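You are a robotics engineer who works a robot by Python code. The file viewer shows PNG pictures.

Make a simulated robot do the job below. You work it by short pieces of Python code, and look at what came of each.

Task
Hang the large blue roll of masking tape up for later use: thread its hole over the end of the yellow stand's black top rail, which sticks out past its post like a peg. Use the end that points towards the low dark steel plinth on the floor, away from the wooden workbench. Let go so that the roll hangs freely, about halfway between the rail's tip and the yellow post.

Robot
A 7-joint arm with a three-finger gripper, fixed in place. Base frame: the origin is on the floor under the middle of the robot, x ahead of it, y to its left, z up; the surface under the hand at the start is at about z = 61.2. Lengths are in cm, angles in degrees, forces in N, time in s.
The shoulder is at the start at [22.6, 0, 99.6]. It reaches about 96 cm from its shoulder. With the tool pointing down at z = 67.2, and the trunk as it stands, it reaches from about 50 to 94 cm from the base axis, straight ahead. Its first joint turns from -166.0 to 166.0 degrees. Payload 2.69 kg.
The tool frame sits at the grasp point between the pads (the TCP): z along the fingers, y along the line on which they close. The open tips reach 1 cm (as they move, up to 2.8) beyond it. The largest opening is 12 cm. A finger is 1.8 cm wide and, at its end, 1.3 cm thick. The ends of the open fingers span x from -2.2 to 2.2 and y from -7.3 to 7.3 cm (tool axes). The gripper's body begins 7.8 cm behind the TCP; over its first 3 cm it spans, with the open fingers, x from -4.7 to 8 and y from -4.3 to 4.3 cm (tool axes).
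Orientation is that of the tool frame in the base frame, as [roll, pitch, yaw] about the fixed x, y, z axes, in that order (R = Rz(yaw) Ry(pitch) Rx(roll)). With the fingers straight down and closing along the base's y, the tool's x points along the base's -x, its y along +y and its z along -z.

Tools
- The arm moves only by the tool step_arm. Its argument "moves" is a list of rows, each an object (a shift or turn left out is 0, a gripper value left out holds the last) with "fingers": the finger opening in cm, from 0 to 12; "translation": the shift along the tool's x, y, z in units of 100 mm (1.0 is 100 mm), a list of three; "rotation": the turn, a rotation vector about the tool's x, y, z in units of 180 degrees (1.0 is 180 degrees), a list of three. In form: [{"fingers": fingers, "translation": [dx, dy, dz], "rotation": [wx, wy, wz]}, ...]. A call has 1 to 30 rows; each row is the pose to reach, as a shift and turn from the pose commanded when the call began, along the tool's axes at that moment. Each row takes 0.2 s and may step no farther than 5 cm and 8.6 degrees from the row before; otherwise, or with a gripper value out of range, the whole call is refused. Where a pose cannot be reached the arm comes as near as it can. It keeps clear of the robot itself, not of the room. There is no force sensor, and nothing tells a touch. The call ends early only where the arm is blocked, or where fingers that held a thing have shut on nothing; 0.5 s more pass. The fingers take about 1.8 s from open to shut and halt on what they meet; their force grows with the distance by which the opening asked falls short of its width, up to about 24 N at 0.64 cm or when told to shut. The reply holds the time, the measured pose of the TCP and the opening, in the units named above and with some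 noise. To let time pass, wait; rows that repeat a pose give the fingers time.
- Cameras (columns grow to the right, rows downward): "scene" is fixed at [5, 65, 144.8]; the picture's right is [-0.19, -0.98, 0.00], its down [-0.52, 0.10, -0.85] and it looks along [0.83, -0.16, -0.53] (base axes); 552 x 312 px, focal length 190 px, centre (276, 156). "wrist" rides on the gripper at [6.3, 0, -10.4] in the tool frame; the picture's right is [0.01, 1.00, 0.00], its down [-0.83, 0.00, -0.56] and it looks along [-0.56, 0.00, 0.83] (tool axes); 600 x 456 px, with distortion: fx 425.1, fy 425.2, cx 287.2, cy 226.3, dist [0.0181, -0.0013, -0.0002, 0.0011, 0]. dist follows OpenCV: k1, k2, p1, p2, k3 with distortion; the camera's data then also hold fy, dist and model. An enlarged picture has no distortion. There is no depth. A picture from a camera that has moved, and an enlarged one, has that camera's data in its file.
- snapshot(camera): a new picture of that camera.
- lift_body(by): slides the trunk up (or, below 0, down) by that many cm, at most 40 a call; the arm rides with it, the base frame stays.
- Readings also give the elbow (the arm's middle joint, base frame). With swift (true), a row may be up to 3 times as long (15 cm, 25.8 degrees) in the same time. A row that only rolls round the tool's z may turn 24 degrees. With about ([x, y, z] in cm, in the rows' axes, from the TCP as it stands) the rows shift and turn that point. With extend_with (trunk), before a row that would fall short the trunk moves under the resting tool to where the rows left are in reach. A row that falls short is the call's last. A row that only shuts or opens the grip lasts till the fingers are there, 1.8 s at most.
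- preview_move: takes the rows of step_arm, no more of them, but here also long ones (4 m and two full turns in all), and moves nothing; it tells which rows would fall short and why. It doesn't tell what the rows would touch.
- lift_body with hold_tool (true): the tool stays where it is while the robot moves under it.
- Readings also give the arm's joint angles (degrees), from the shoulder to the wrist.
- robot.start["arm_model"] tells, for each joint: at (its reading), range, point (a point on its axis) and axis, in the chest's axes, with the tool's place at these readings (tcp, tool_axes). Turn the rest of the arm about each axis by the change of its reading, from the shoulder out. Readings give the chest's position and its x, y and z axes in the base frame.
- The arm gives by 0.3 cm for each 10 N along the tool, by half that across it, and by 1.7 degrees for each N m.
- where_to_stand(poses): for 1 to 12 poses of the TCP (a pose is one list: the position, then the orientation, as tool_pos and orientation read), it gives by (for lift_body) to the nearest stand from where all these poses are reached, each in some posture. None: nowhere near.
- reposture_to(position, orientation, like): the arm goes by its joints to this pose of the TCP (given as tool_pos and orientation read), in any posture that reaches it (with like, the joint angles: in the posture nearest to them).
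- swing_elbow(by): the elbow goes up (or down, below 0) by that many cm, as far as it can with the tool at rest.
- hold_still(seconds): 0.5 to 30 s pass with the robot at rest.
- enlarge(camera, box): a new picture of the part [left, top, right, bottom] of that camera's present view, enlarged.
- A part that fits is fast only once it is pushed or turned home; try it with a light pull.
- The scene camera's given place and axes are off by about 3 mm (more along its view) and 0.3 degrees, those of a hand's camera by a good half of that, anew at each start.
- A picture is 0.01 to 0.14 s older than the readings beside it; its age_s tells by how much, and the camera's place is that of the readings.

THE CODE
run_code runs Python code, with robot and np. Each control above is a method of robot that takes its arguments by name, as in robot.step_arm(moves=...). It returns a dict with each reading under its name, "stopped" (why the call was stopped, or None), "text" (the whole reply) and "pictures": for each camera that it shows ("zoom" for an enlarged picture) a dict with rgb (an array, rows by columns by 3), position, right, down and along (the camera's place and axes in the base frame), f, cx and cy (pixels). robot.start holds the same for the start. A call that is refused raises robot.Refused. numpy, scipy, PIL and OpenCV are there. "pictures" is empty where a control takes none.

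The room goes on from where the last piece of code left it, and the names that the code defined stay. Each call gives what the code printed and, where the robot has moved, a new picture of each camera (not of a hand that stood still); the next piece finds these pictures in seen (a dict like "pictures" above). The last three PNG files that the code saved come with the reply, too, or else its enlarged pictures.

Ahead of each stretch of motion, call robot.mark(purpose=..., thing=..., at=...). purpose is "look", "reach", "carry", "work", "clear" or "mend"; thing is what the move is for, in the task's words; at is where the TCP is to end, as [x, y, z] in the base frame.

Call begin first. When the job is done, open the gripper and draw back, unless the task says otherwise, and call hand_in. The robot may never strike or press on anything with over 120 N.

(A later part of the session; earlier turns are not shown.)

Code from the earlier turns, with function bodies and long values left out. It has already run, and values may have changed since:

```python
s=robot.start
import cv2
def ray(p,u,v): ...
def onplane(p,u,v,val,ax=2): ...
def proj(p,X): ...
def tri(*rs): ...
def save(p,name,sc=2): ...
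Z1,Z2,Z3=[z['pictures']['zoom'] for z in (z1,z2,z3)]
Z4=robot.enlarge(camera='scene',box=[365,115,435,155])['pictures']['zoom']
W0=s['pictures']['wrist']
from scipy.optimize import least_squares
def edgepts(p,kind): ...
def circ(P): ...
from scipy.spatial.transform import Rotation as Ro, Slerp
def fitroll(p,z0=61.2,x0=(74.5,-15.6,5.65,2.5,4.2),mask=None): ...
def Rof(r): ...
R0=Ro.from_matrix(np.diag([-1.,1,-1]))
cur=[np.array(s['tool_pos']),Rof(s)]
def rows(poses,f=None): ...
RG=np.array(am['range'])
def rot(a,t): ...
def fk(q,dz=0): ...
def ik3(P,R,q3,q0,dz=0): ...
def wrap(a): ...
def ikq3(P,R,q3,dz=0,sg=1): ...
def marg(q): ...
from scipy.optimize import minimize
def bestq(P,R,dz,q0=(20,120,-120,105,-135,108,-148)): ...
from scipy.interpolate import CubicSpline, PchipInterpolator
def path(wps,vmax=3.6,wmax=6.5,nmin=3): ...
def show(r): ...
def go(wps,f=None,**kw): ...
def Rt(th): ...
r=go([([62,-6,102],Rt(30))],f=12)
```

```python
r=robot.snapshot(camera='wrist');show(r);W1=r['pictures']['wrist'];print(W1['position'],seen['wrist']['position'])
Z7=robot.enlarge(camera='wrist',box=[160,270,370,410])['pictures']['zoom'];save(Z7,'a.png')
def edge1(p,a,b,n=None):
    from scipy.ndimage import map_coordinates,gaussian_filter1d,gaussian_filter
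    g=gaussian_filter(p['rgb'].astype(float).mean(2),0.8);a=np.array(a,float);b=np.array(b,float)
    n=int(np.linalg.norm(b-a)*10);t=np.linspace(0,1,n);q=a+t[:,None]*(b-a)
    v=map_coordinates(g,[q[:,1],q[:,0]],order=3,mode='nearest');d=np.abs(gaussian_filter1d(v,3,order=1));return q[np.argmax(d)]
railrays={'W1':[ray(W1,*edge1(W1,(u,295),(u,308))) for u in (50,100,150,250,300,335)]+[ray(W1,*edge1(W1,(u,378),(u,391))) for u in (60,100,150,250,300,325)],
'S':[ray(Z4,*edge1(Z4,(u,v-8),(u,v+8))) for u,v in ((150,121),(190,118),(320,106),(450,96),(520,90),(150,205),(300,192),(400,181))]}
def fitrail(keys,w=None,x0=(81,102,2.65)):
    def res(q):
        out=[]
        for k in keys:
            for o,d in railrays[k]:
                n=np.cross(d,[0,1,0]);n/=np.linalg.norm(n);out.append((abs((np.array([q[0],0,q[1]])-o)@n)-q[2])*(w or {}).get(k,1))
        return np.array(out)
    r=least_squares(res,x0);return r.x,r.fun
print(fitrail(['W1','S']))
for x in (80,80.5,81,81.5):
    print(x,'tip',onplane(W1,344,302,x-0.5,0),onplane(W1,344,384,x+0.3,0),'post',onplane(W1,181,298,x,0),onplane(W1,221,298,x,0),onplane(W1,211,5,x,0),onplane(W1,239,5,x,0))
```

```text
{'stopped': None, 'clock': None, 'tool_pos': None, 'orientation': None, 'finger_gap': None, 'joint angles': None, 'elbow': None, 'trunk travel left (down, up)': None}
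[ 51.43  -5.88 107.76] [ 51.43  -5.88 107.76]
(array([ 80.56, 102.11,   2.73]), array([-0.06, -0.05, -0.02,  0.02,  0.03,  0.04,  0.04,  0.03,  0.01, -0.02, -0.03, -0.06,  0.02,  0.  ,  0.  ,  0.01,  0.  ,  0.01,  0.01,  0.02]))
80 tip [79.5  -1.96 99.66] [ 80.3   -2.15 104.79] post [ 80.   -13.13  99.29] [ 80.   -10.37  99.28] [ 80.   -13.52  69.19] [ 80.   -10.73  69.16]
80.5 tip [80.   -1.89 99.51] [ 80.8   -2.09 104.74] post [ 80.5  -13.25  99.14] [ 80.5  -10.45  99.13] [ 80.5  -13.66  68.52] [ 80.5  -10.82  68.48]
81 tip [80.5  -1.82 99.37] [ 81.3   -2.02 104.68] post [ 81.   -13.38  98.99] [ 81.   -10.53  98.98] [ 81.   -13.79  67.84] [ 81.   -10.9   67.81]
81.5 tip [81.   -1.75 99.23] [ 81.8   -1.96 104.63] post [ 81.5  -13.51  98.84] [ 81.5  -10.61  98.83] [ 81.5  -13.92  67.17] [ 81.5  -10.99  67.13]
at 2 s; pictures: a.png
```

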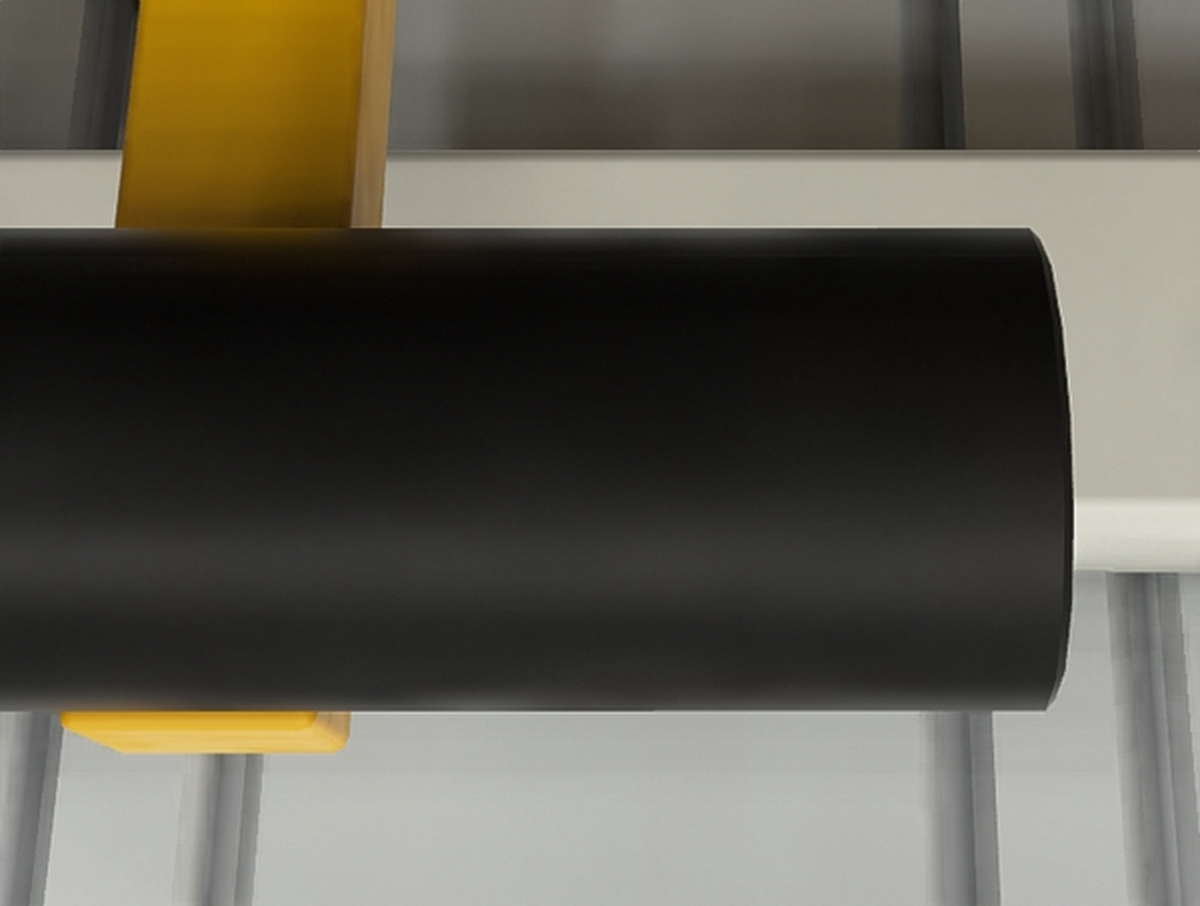

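```python
Rg=Rt(38)
r=go([([67,-12,86],Rt(36)),([69.5,-15.6,68.3],Rg)],f=12,vmax=4.2)
W2=robot.snapshot(camera='wrist')['pictures']['wrist']
save(W2,'a.png');save(robot.enlarge(camera='scene',box=[360,160,460,240])['pictures']['zoom'],'b.png')
print(fitroll(W2,mask=lambda o:o[:,1]>2))
```

```text
{'stopped': None, 'clock': 4.6, 'tool_pos': [69.48, -15.54, 68.15], 'orientation': [179.9, 38.0, -179.8], 'finger_gap': 11.97, 'joint angles': [94.1, 69.3, -102.1, 127.5, -136.8, 62.7, -140.2], 'elbow': [23.52, -33.59, 85.88], 'trunk travel left (down, up)': [-57.3, 4.1]}
err [-0.02  0.06 -0.15] [0.08 0.   0.26]
(array([ 75.09, -15.59,   5.87,   2.74,   4.48]), np.float64(0.07067652884820297))
at 5 s; pictures: scene, wrist, a.png, b.png
```

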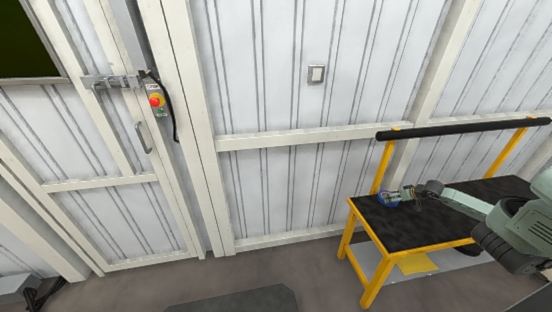

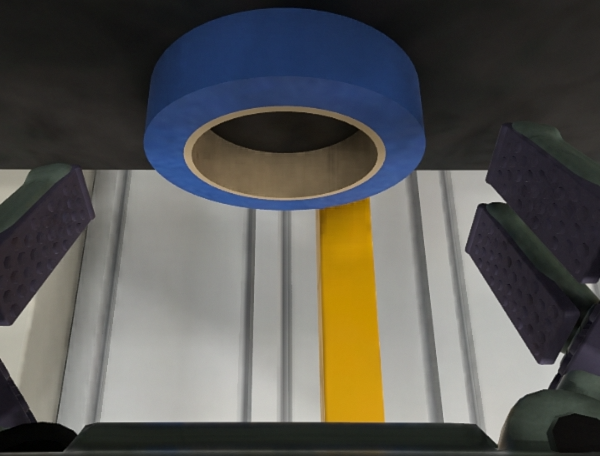

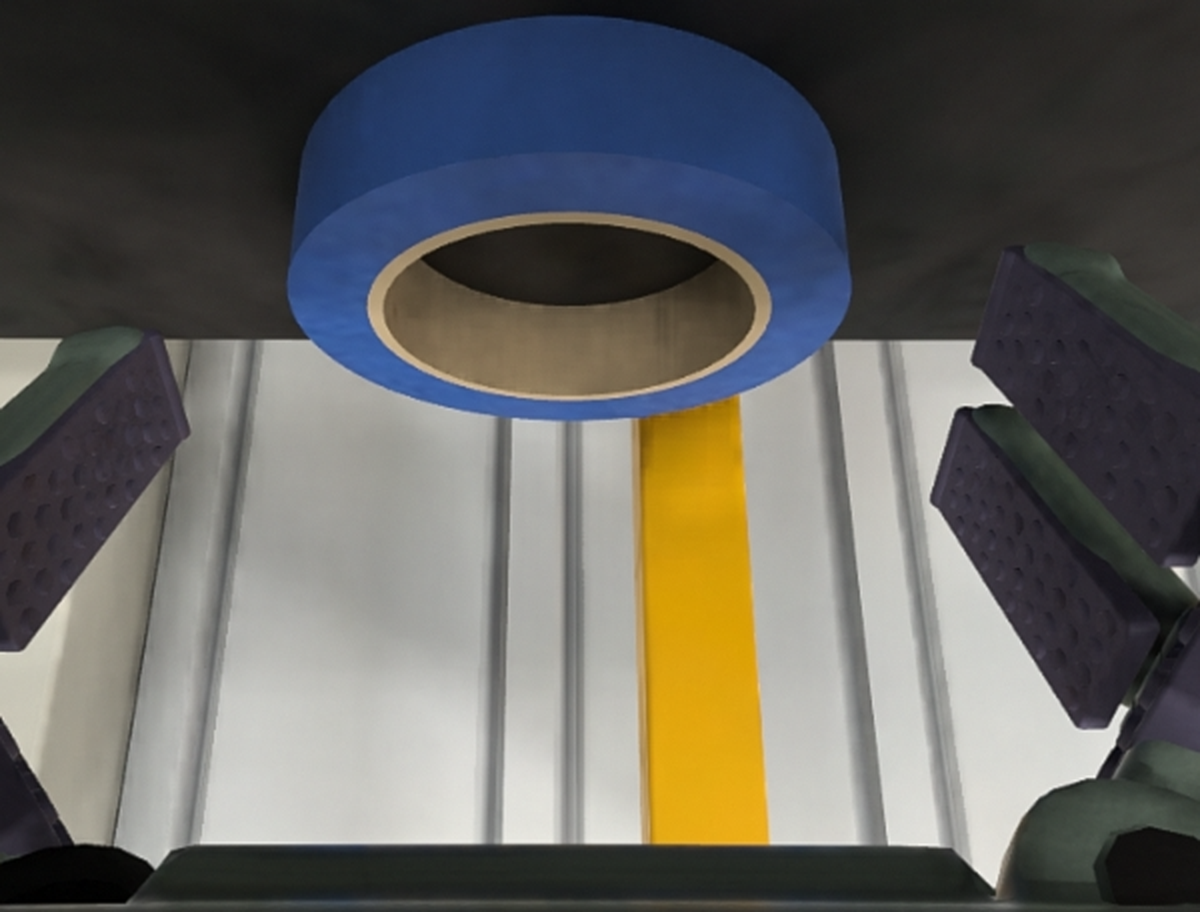

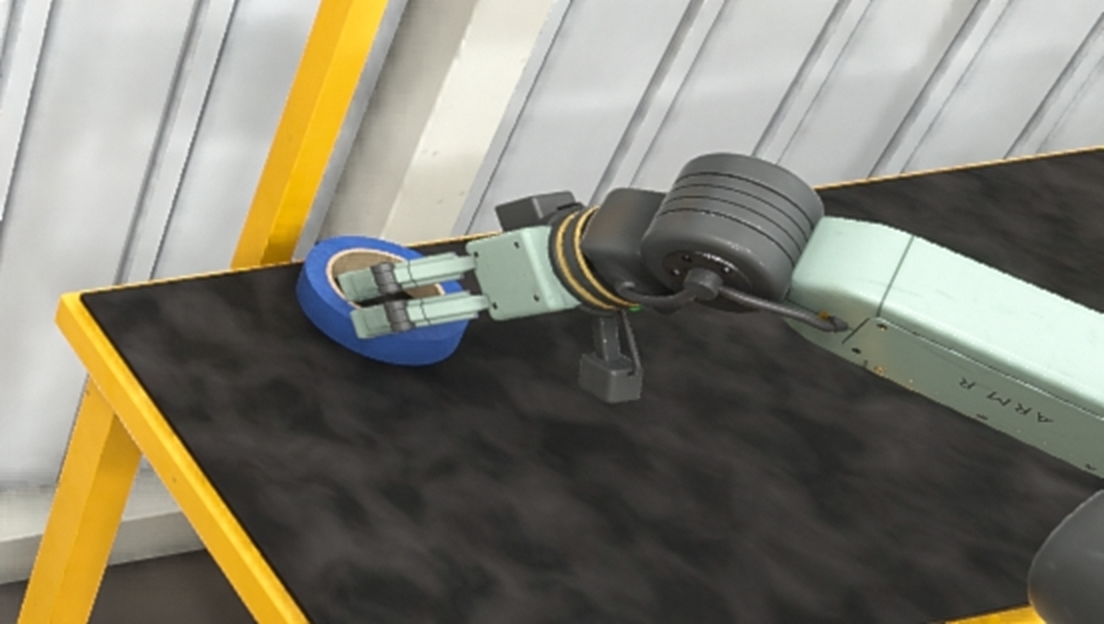

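```python
def edgepts(p,kind=0):
    a=cv2.GaussianBlur(p['rgb'].astype(np.float32),(0,0),0.7);d=a[...,2]-a[...,0]
    loc=cv2.dilate(d,np.ones((9,9),np.uint8))
    m=((d>0.48*loc)&(loc>38)&(a[...,1]>a[...,0]+3)).astype(np.uint8)
    cs,h=cv2.findContours(m,cv2.RETR_CCOMP,cv2.CHAIN_APPROX_NONE)
    cs=sorted(cs,key=cv2.contourArea,reverse=True)
    return cs[0][:,0],cs[1][:,0]
for z0 in (61.2,61.4,61.6,61.8):
    print(z0,fitroll(W2,z0),fitroll(Z3,z0))
print('table edge',[ (onplane(W2,200,170,z)[0],onplane(W0,270,213.5,z)[0]) for z in (61.2,61.4,61.6)])
print('hole',onplane(W2,384/2,310/2,64.1),onplane(W2,756/2,310/2,64.1),onplane(W2,367/2,310/2,64.1),onplane(W2,772/2,310/2,64.1))
def totool(p,P,R):
    q=dict(p);q['position']=R.inv().apply(p['position']-np.array(P))
    for k in('right','down','along'):q[k]=R.inv().apply(p[k])
    return q
WT=totool(W0,s['tool_pos'],Rof(s));print({k:WT[k] for k in('position','right','down','along')})
print('tips',[onplane(WT,u/2,v/2,1.0) for u,v in((160,335),(190,433),(1004,250),(972,362),(957,410),(931,498))])
Z8=robot.enlarge(camera='scene',box=[360,160,460,240])['pictures']['zoom']
A=totool(Z8,r['tool_pos'],Rof(r));B=totool(Z1,s['tool_pos'],Rof(s))
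print('box',tri(ray(A,305,189),ray(B,497,73)),onplane(A,305,189,0,1),onplane(B,497,73,0,1),onplane(A,305,201,2,1))
print(W2['position'],totool(W2,r['tool_pos'],Rof(r))['position'])
```

```text
61.2 (array([ 75.13, -15.59,   5.91,   2.72,   4.47]), np.float64(0.05923183244617591)) (array([ 74.42, -15.61,   5.62,   2.53,   4.19]), np.float64(0.01705579773486667))
61.4 (array([ 74.83, -15.59,   5.8 ,   2.68,   4.39]), np.float64(0.058158338538397324)) (array([ 74.32, -15.56,   5.61,   2.52,   4.17]), np.float64(0.016999761381026962))
61.6 (array([ 74.52, -15.59,   5.7 ,   2.63,   4.31]), np.float64(0.057085257285960166)) (array([ 74.21, -15.51,   5.59,   2.51,   4.16]), np.float64(0.01694372535202944))
61.8 (array([ 74.22, -15.59,   5.59,   2.58,   4.23]), np.float64(0.05601261240556991)) (array([ 74.11, -15.46,   5.57,   2.51,   4.15]), np.float64(0.01688768967724155))
table edge [(np.float64(81.53609656492918), np.float64(80.39614576804655)), (np.float64(81.12004525288438), np.float64(80.27127332626046)), (np.float64(80.70399394083957), np.float64(80.14640088447435))]
hole [ 74.07 -19.45  64.1 ] [ 74.   -11.67  64.1 ] [ 74.08 -19.8   64.1 ] [ 74.   -11.33  64.1 ]
{'position': array([  6.2 ,   0.15, -10.3 ]), 'right': array([ 0.,  1., -0.]), 'down': array([-0.83,  0.  , -0.55]), 'along': array([-0.55,  0.  ,  0.83])}
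tips [array([ 0.71, -5.86,  1.  ]), array([-0.98, -5.85,  1.  ]), array([2.01, 6.06, 1.  ]), array([0.29, 6.08, 1.  ]), array([-0.54,  6.07,  1.  ]), array([-2.23,  6.07,  1.  ])]
box (array([  7.05,   0.09, -11.9 ]), [np.float64(0.0953685166491707), np.float64(0.09536851664916299)]) [  7.11   0.   -11.91] [  6.91   0.   -11.81] [  8.41   2.   -13.41]
[ 58.05 -15.56  72.49] [  6.33   0.04 -10.46]
at 5 s; pictures: 041_zoom.png
```

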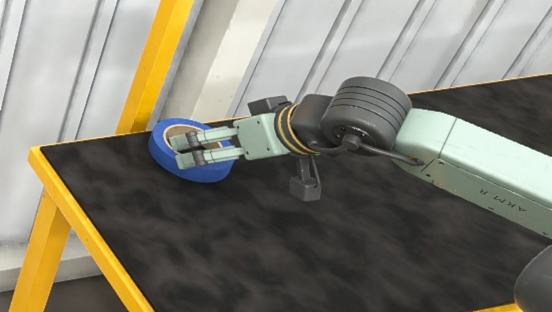

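```python
robot.mark(purpose='reach',thing='large blue roll of masking tape',at=[74.25,-15.6,64.35])
r=go([([74.25,-15.6,64.35],Rg)],f=12,vmax=2.0)
W3=robot.snapshot(camera='wrist')['pictures']['wrist'];print(W3['position'])
save(W3,'a.png');save(robot.enlarge(camera='scene',box=[365,175,435,220])['pictures']['zoom'],'b.png')
for z0 in (61.4,61.6,61.8):print(z0,fitroll(W3,z0,mask=lambda o:(o[:,0]>120)&(o[:,0]<450)))
```

```text
{'stopped': None, 'clock': 6.2, 'tool_pos': [74.07, -15.76, 64.38], 'orientation': [179.9, 38.0, -179.8], 'finger_gap': 11.97, 'joint angles': [87.2, 66.1, -102.5, 116.9, -139.1, 59.0, -141.6], 'elbow': [27.56, -32.17, 84.27], 'trunk travel left (down, up)': [-57.3, 4.1]}
err [-0.18 -0.16  0.03] [0.08 0.   0.26]
[ 62.75 -15.72  68.6 ]
Traceback (most recent call last):
  File "code13", line 6, in <module>
    for z0 in (61.4,61.6,61.8):print(z0,fitroll(W3,z0,mask=lambda o:(o[:,0]>120)&(o[:,0]<450)))
                                        ~~~~~~~^^^^^^^^^^^^^^^^^^^^^^^^^^^^^^^^^^^^^^^^^^^^^^^
  File "code4", line 4, in fitroll
    o,i=edgepts(p,0)
        ~~~~~~~^^^^^
  File "code12", line 8, in edgepts
    return cs[0][:,0],cs[1][:,0]
                      ~~^^^
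IndexError: list index out of range
at 6 s; pictures: scene, wrist, a.png, b.png
```

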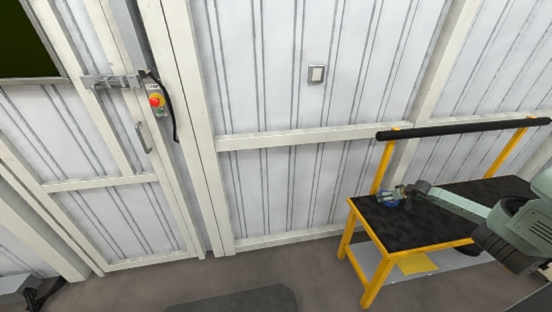

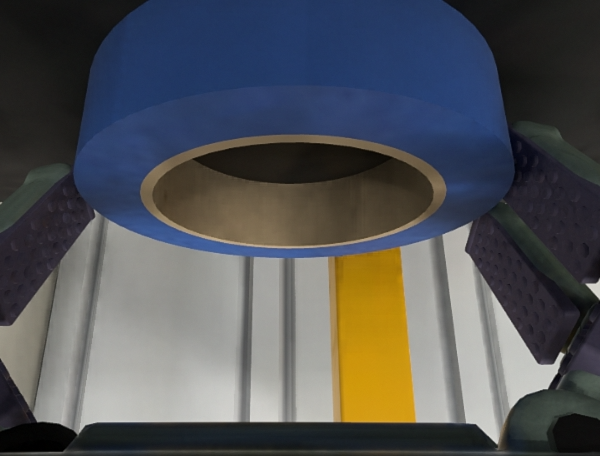

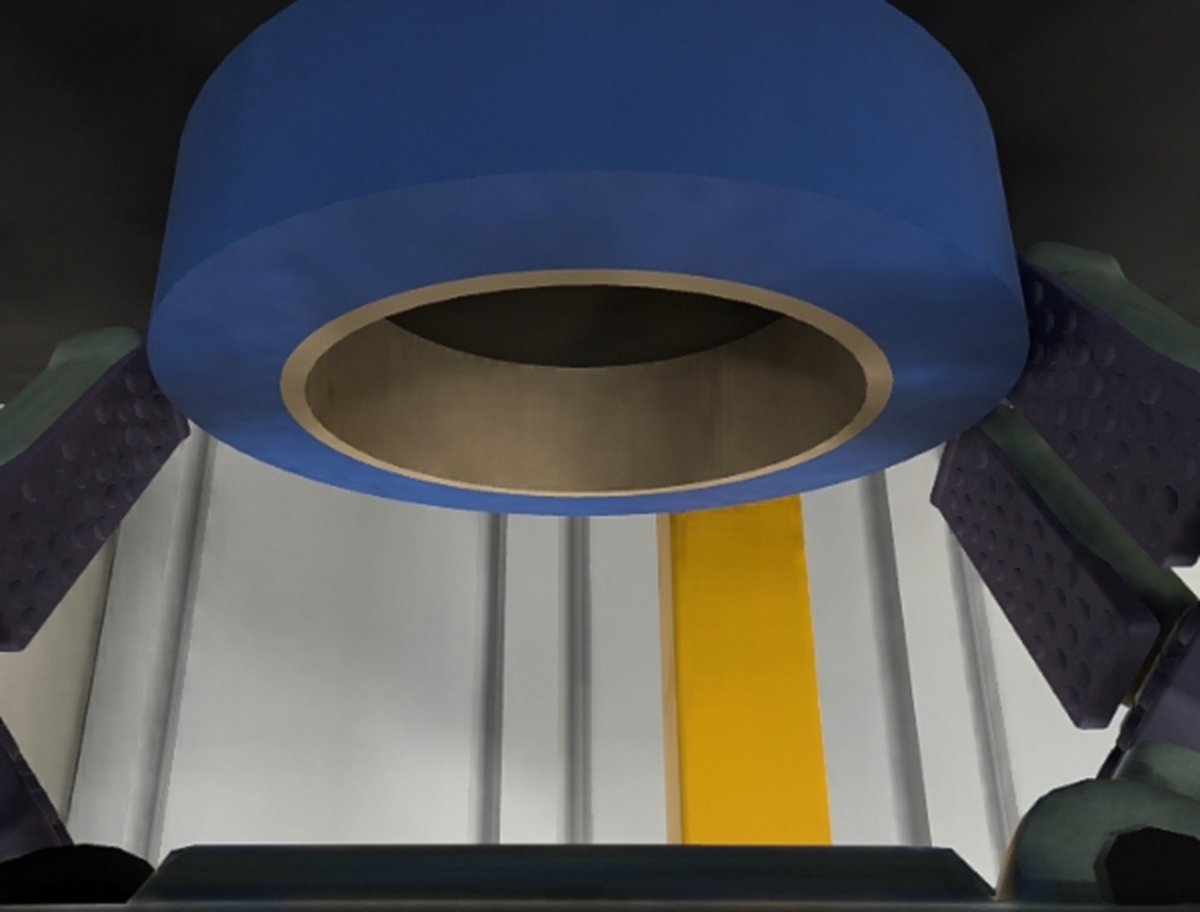

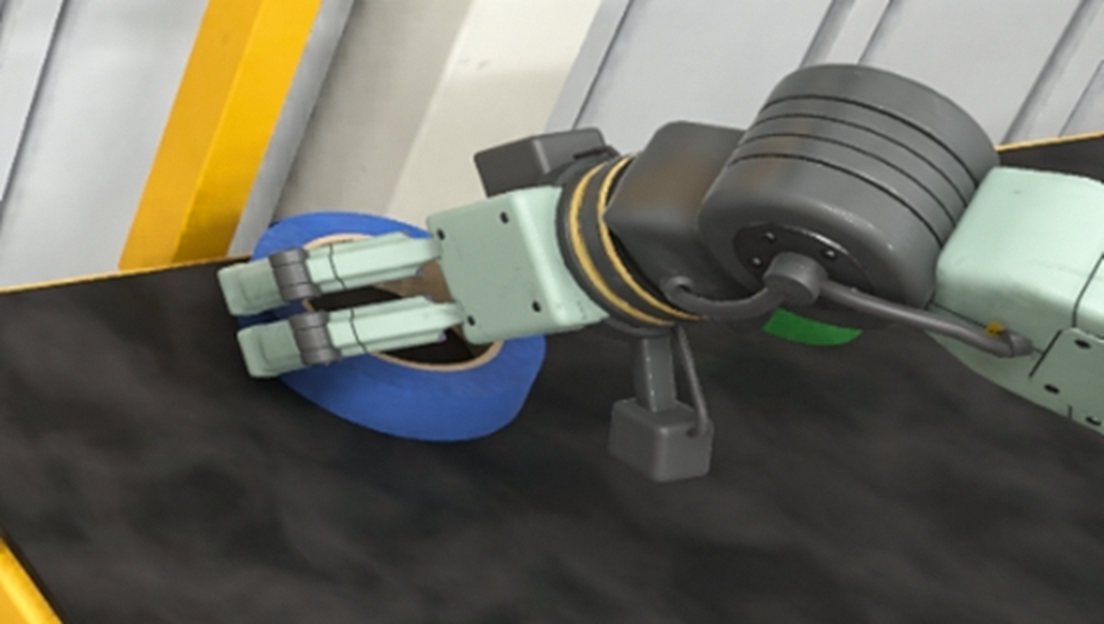

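```python
from scipy.ndimage import map_coordinates,gaussian_filter1d
def basis(n):
    a=np.cross([0,1,0],n);a/=np.linalg.norm(a);return a,np.cross(n,a)
def ring(c,n,r,k=90):
    a,b=basis(n) if abs(n[1])<0.9 else (np.array([1.,0,0]),np.array([0,0,1.]))
    t=np.linspace(0,2*np.pi,k,endpoint=False);return c+r*(np.cos(t)[:,None]*a+np.sin(t)[:,None]*b)
WT['position']=np.array([6.3,0.04,-10.4])
def inhand(p,c0=(293,190),name='c.png',rc=4.18):
    a=cv2.GaussianBlur(p['rgb'].astype(np.float32),(0,0),0.7);d=a[...,0]-a[...,2]
    m=(d>-12).astype(np.uint8);n,lab=cv2.connectedComponents(cv2.morphologyEx(m,cv2.MORPH_OPEN,np.ones((3,3),np.uint8)))
    m=(lab==lab[c0[1]+20,c0[0]]).astype(np.uint8);c=max(cv2.findContours(m,cv2.RETR_EXTERNAL,cv2.CHAIN_APPROX_NONE)[0],key=len)[::3,0]
    D=np.array([ray(WT,u,v)[1] for u,v in c]);O=WT['position']
    def nn(q):return Ro.from_euler('yx',q[3:5],degrees=True).apply([0,0,1.])
    def res(q):
        n=nn(q);P=O+D*(((q[:3]-O)@n)/(D@n))[:,None];return np.linalg.norm(P-q[:3],axis=1)-rc
    f=least_squares(res,[0,0,0,38,0],loss='soft_l1',f_scale=0.03);q=f.x;n=nn(q)
    im=cv2.resize(p['rgb'],None,fx=2,fy=2)
    for cc,rr in((q[:3],rc),(q[:3],5.58),(q[:3],3.85),(q[:3]+2.52*n,5.58),(q[:3]+2.52*n,3.85)):
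        for u,v in proj(WT,ring(cc,n,rr)):cv2.circle(im,(int(2*u+1),int(2*v+1)),1,(255,0,0),-1)
    save(im,name,1);print('top centre,tilt',q,'rms',np.std(f.fun));return q[:3]+1.26*n,n
print(inhand(W3))
```

```text
top centre,tilt [-0.1   0.21  0.09 38.16  0.08] rms 0.023870394441364694
(array([0.68, 0.21, 1.08]), array([ 0.62, -0.  ,  0.79]))
at 6 s; pictures: c.png
```

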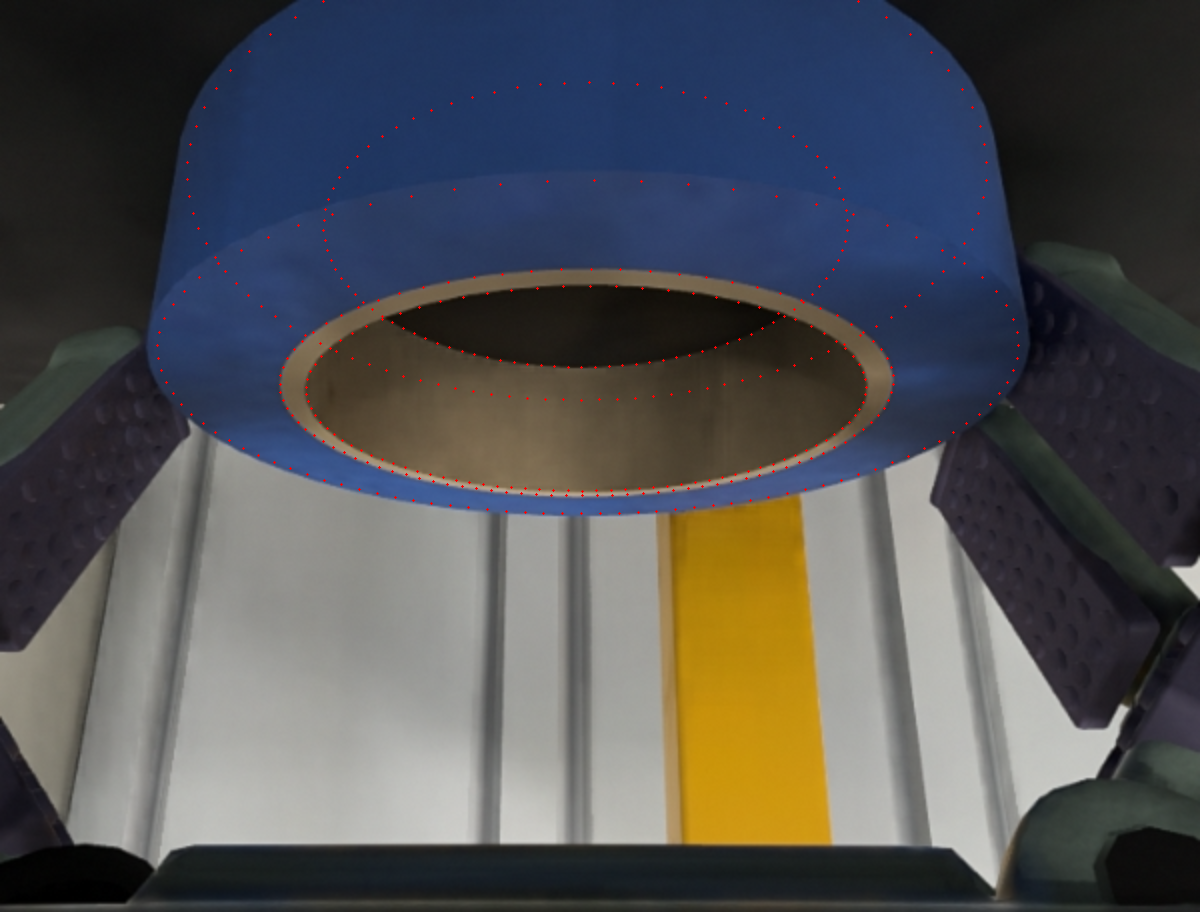

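```python
r=robot.step_arm(moves=[{'fingers':9.5}]);show(r)
W4=robot.snapshot(camera='wrist')['pictures']['wrist'];c,n=inhand(W4,(286,190),'a.png');print(c,n)
if 10.6<r['finger_gap']<11.7 and abs(n[0]-0.616)<0.08:
    robot.mark(purpose='carry',thing='large blue roll of masking tape',at=[80.6,-4.9,101.0])
    r=robot.lift_body(by=4.0);show(r);cur[0]=cur[0]+[0,0,4.0]
    W5=robot.snapshot(camera='wrist')['pictures']['wrist'];c,n=inhand(W5,(286,190),'b.png');print(c,n)
```

```text
{'stopped': None, 'clock': 7.1, 'tool_pos': [74.13, -15.63, 64.47], 'orientation': [179.5, 37.9, -179.9], 'finger_gap': 10.96, 'joint angles': [87.2, 66.1, -102.4, 117.1, -138.8, 58.9, -141.7], 'elbow': [27.55, -32.22, 84.28], 'trunk travel left (down, up)': [-57.3, 4.1]}
top centre,tilt [-0.08 -0.03  0.28 38.14  0.34] rms 0.021363534156848107
[ 0.69 -0.03  1.27] [ 0.62 -0.    0.79]
{'stopped': None, 'clock': 8.2, 'tool_pos': [74.29, -15.75, 68.37], 'orientation': [179.8, 37.8, -180.0], 'finger_gap': 10.96, 'joint angles': [87.2, 66.0, -102.5, 116.9, -139.2, 59.0, -141.7], 'elbow': [27.53, -32.46, 88.22], 'trunk travel left (down, up)': [-61.3, 0.1]}
top centre,tilt [-0.08 -0.03  0.29 38.1   0.34] rms 0.0217384862852607
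[ 0.7  -0.04  1.28] [ 0.62 -0.    0.79]
at 8 s; pictures: scene, wrist, a.png, b.png
```

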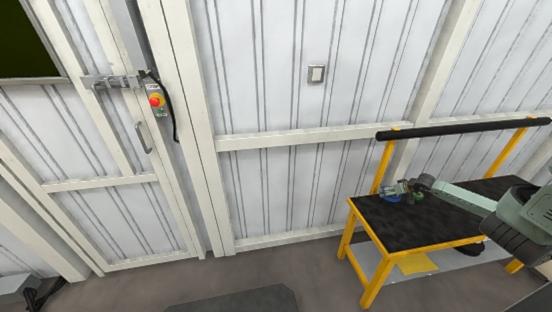

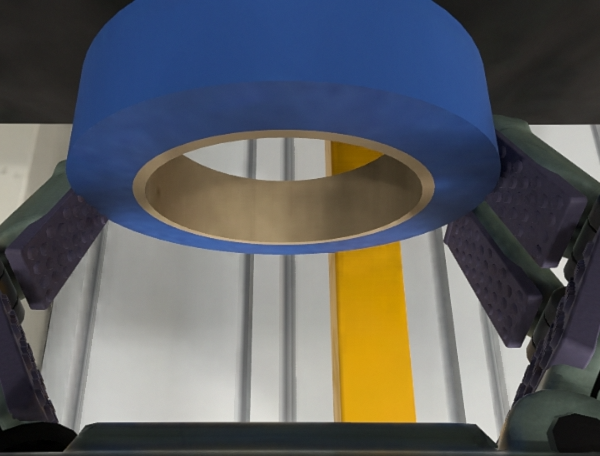

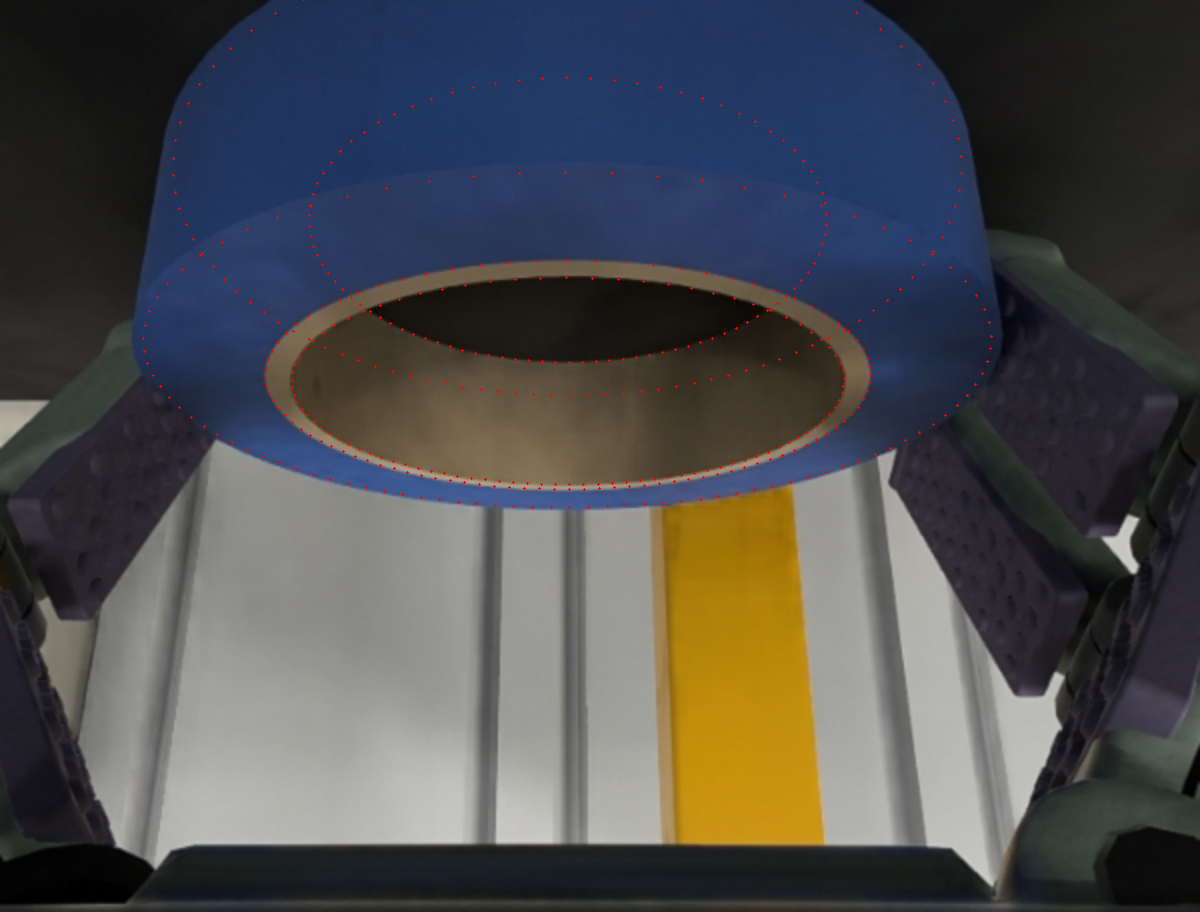

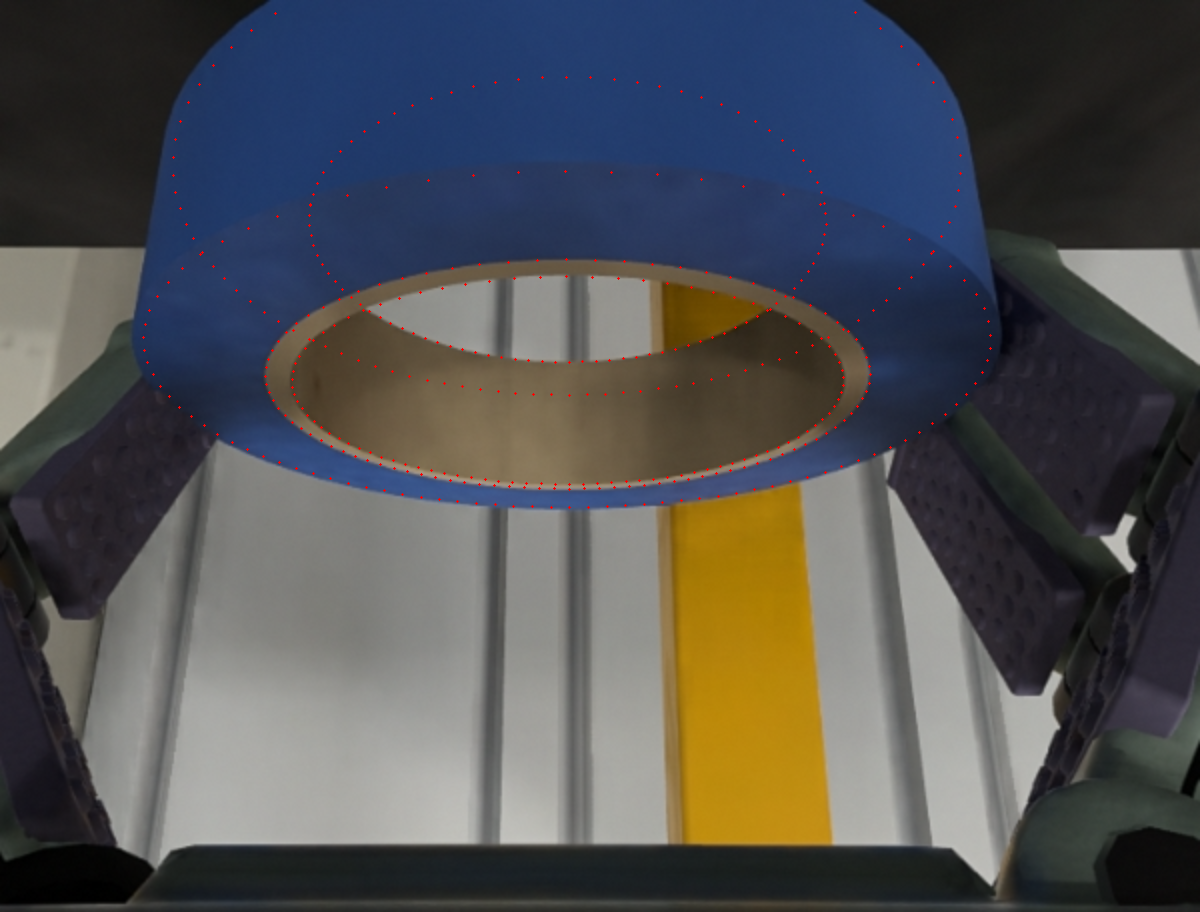

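```python
cH=np.array([0.79,-0.04,1.09]);nH=n
def tri2(rs):
    A=[];b=[]
    for o,d in rs:
        m=np.array([d[2],-d[0]]);m/=np.linalg.norm(m);A.append(m);b.append(m@o[[0,2]])
    x=np.linalg.lstsq(np.array(A),np.array(b),rcond=None)[0];return x,np.array(A)@x-b
print('mat edge',tri2([ray(W2,*edge1(W2,(110,160),(110,180))),ray(W5,*edge1(W5,(40,115),(40,135))),ray(W5,*edge1(W5,(570,115),(570,135))),ray(W4,*edge1(W4,(10,192),(10,207))),ray(Z3,*edge1(Z3,(520,336),(520,347)))]))
for xp in (80.2,80.5,80.8):
    C=onplane(Z7,316/2,728/2,xp,0);uv=proj(Z4,C)[0];du=uv-np.array([480/2,233/2])
    railrays['S2']=[ray(Z4,*(edge1(Z4,(u,v-8),(u,v+8))+du)) for u,v in ((150,121),(190,118),(320,106),(450,96),(520,90),(150,205),(300,192),(400,181))]
    print(xp,C,du,fitrail(['W1','S2'])[0],'tip',onplane(Z4,111+du[0],166.5+du[1],xp,0))
Rh=Ro.from_euler('y',15,degrees=True)*Ro.from_euler('x',-90,degrees=True)*Rg
sl=Slerp([0,1],Ro.concatenate([Rg,Rh]))
def at(C,R):return (np.array(C)-R.apply(cH),R)
def clear(P,R):
    pts=np.vstack([ring(cH+k*nH,nH,5.6,40) for k in(-1.25,1.25)]+[[[x,y,z] for x in(-2.2,2.2) for y in(-7.6,7.6) for z in(1.5,-3)]]);X=R.apply(pts)+P
    dr=np.hypot(np.maximum(0,np.hypot(X[:,0]-80.5,X[:,2]-102.1)-2.73),np.maximum(0,X[:,1]+2)).min()
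    dp=np.hypot(np.maximum(0,80.4-X[:,0]),np.maximum(0,np.abs(X[:,1]+11.9)-1.5)).min();return round(dr,1),round(dp,1)
wps=[at([72.5,-7,78],sl(0.33)),at([77,1.8,90],sl(0.72)),at([80.5,1.0,102.1],Rh)]
ps=path(wps,vmax=3.4,wmax=6.5);print(len(ps),[tuple(map(float,clear(*p))) for p in ps])
full=ps+[at([80.5,-6.2,102.1],Rh),at([80.5,-6.2,101],Rh),at([76,-3,102.2],Rh),at([68,0,103],Ro.from_euler('z',20,degrees=True)*Rh)]
print(robot.preview_move(moves=rows(full))['text'])
```

```text
mat edge (array([79.95, 61.91]), array([ 0.04,  0.09,  0.03, -0.12, -0.04]))
80.2 [ 80.2  -10.34 105.09] [1.15 0.44] [ 80.46 102.13   2.72] tip [ 80.2   -1.98 102.28]
80.5 [ 80.5  -10.38 105.06] [-1.65 -1.12] [ 80.81 102.06   2.74] tip [ 80.5   -2.   102.25]
80.8 [ 80.8  -10.43 105.03] [-4.43 -2.66] [ 81.15 101.99   2.77] tip [ 80.8   -2.02 102.21]
16 [(26.9, 1.1), (24.9, 1.3), (22.0, 1.8), (19.2, 2.1), (16.5, 2.5), (13.9, 3.1), (11.4, 4.0), (8.9, 5.1), (6.5, 6.7), (5.2, 7.7), (3.4, 8.3), (0.7, 8.7), (0.8, 9.2), (1.6, 9.8), (2.4, 10.1), (3.3, 10.1)]
would fall short: row 19, 20 (row 19: joint 2, 6 at its end (1 is at the shoulder); short by 0.7 cm and 0.0 degrees; another posture of the arm reaches the last pose; with extend_with the robot looks for a place from which the rows are in reach)
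at 8 s; pictures: scene, wrist
```

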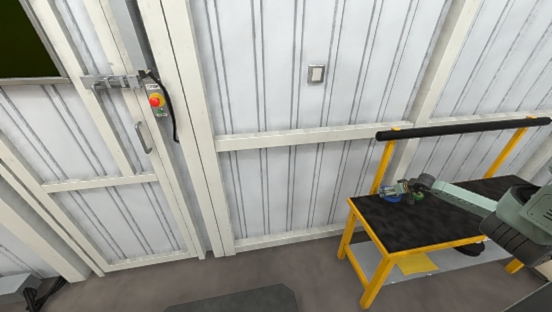

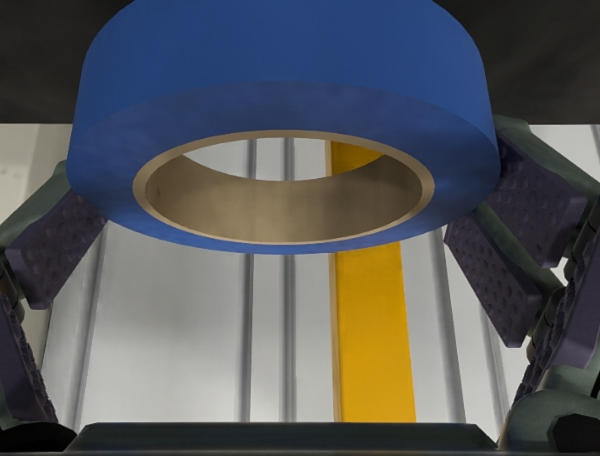

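```python
wps=[at([72.5,-6,78],sl(0.36)),at([77.5,3.0,90],sl(0.78)),at([80.55,0.8,102.1],Rh)]
ps=path(wps,vmax=3.4,wmax=6.5);print(len(ps),[tuple(map(float,clear(*p))) for p in ps])
Rz=lambda a:Ro.from_euler('z',a,degrees=True)
for tail in ([at([80,-2,101.1],Rh),at([72,4,100],Rz(25)*Rh)],[at([78.5,-2.5,101.5],Rh),at([73,4,99],Rz(25)*Rh)],[at([78.5,-2.5,101.5],Rh),at([70,4,99],Rz(40)*Rh)]):
    full=ps+[at([80.55,-6.2,102.1],Rh),at([80.55,-6.2,101],Rh)]+tail
    print(robot.preview_move(moves=rows(full))['text'])
```

```text
17 [(27.0, 1.0), (25.2, 1.2), (22.6, 1.7), (20.0, 2.1), (17.5, 2.5), (15.1, 3.1), (12.9, 4.0), (10.7, 5.0), (8.5, 6.5), (7.0, 7.9), (6.0, 9.0), (4.1, 9.8), (1.9, 10.2), (2.1, 10.5), (2.2, 10.5), (2.4, 10.2), (3.2, 9.9)]
every row is in reach
every row is in reach
would fall short: row 21 (row 21: joint 2, 4 at its end (1 is at the shoulder); short by 1.1 cm and 4.0 degrees; the last pose is in reach with the trunk moved by -10.0 cm; with extend_with the robot looks for a place from which the rows are in reach)
at 8 s; pictures: scene, wrist
```

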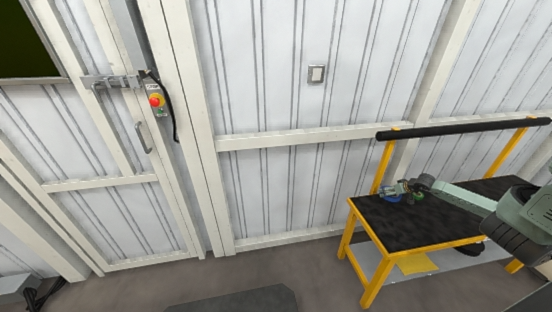

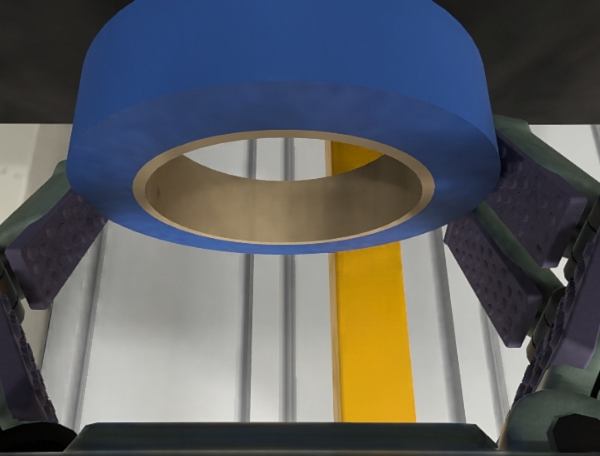

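```python
robot.mark(purpose='carry',thing='large blue roll of masking tape',at=at([80.55,-6.2,101.05],Rh)[0].round(1).tolist())
wps=[at([72.5,-6,78],sl(0.36)),at([77.5,3.3,90],sl(0.78)),at([80.55,0.3,102.1],Rh)]
r=go(wps,vmax=3.4,wmax=6.5)
W6=robot.snapshot(camera='wrist')['pictures']['wrist']
def overlay(p,name,rings,sc=2):
    im=cv2.resize(p['rgb'],None,fx=sc,fy=sc,interpolation=cv2.INTER_CUBIC)
    for X,col in rings:
        for u,v in proj(p,X):
            if abs(u)<5e3 and abs(v)<5e3:cv2.circle(im,(int(sc*u+sc/2),int(sc*v+sc/2)),1,col,-1)
    save(im,name,1)
Y=np.array([0,1.,0]);tipring=[(ring(np.array([80.55,-2,102.1]),Y,2.73),(255,0,0))]
overlay(W6,'a.png',tipring)
Z9=robot.enlarge(camera='scene',box=[350,110,420,155])['pictures']['zoom'];overlay(Z9,'b.png',tipring+[(ring(np.array([80.55,1.55,102.1]),Y,rr),(0,255,0)) for rr in(3.8,5.6)])
```

```text
{'stopped': None, 'clock': 12.0, 'tool_pos': [80.49, 1.55, 102.14], 'orientation': [-99.1, -11.6, -140.9], 'finger_gap': 10.96, 'joint angles': [23.0, 122.5, -113.6, 107.5, -126.4, 113.2, -154.8], 'elbow': [52.39, -9.1, 121.74], 'trunk travel left (down, up)': [-61.3, 0.1]}
err [-0.   -0.1   0.07] [-0.1  -0.3   0.19]
at 12 s; pictures: scene, wrist, a.png, b.png
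```

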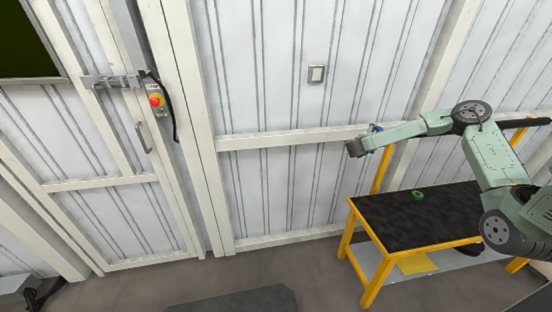

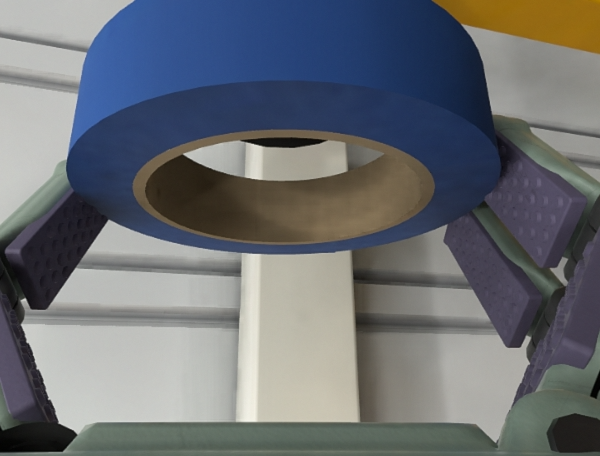

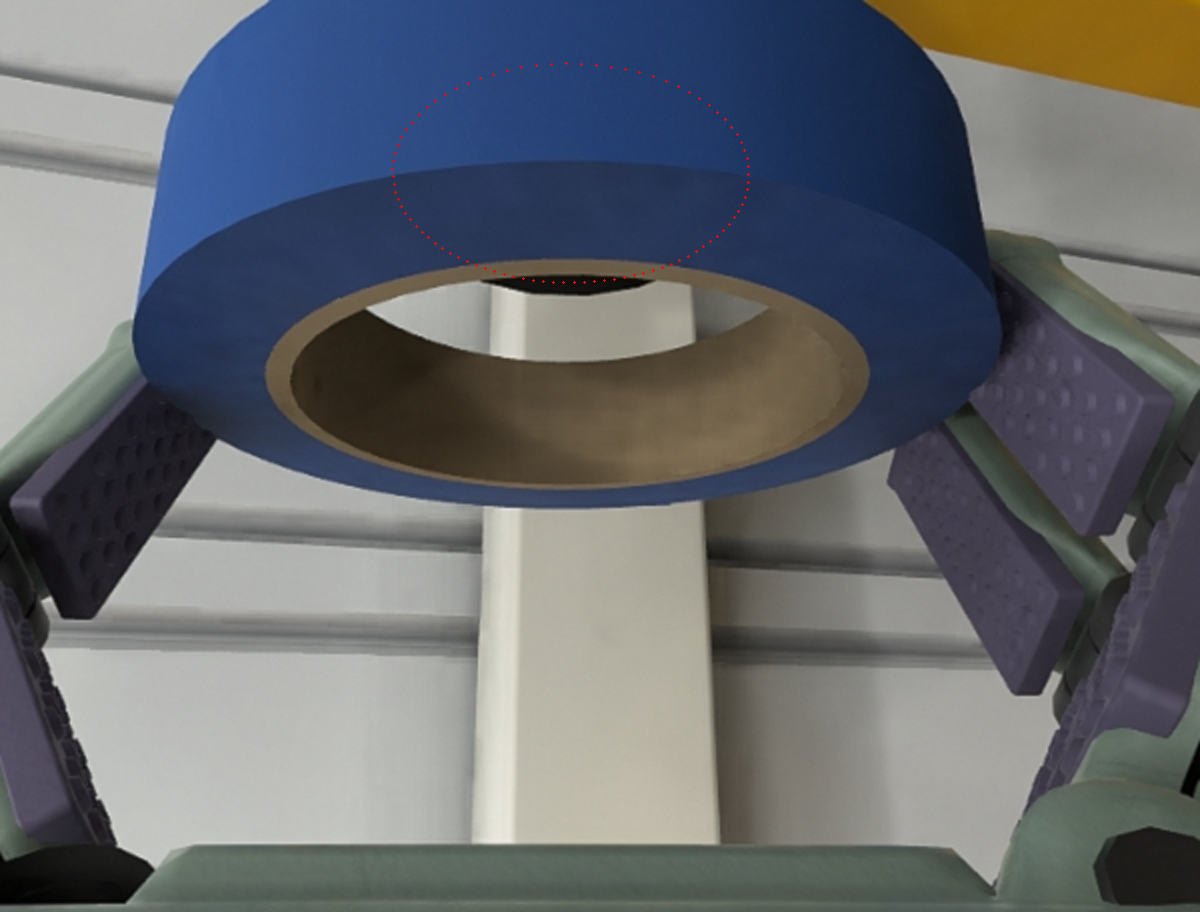

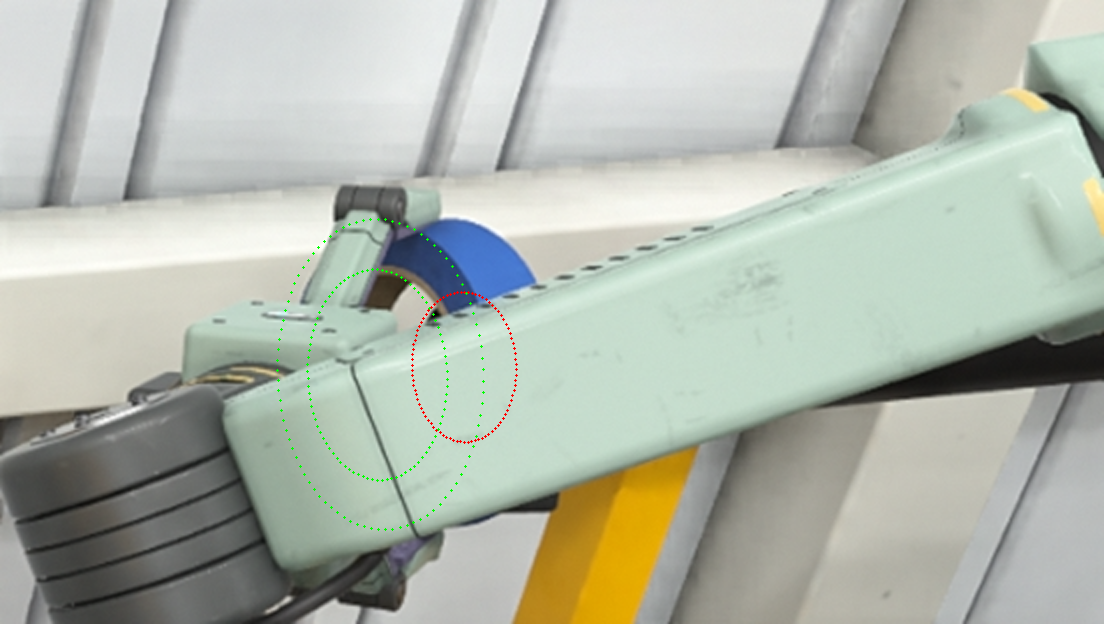

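```python
r=go([at([80.65,-1.5,102.1],Rh),at([80.65,-6.1,102.1],Rh)],vmax=1.1)
W7=robot.snapshot(camera='wrist')['pictures']['wrist']
overlay(W7,'a.png',tipring)
Z9=robot.enlarge(camera='scene',box=[350,110,420,155])['pictures']['zoom'];save(Z9,'b.png')
```

```text
{'stopped': None, 'clock': 14.0, 'tool_pos': [80.56, -4.91, 102.09], 'orientation': [-99.2, -11.7, -141.0], 'finger_gap': 10.96, 'joint angles': [32.9, 124.0, -112.5, 112.2, -129.8, 108.4, -155.4], 'elbow': [49.72, -14.03, 122.73], 'trunk travel left (down, up)': [-61.3, 0.1]}
err [-0.03 -0.16  0.02] [-0.08 -0.16  0.07]
at 14 s; pictures: scene, wrist, a.png, b.png
```

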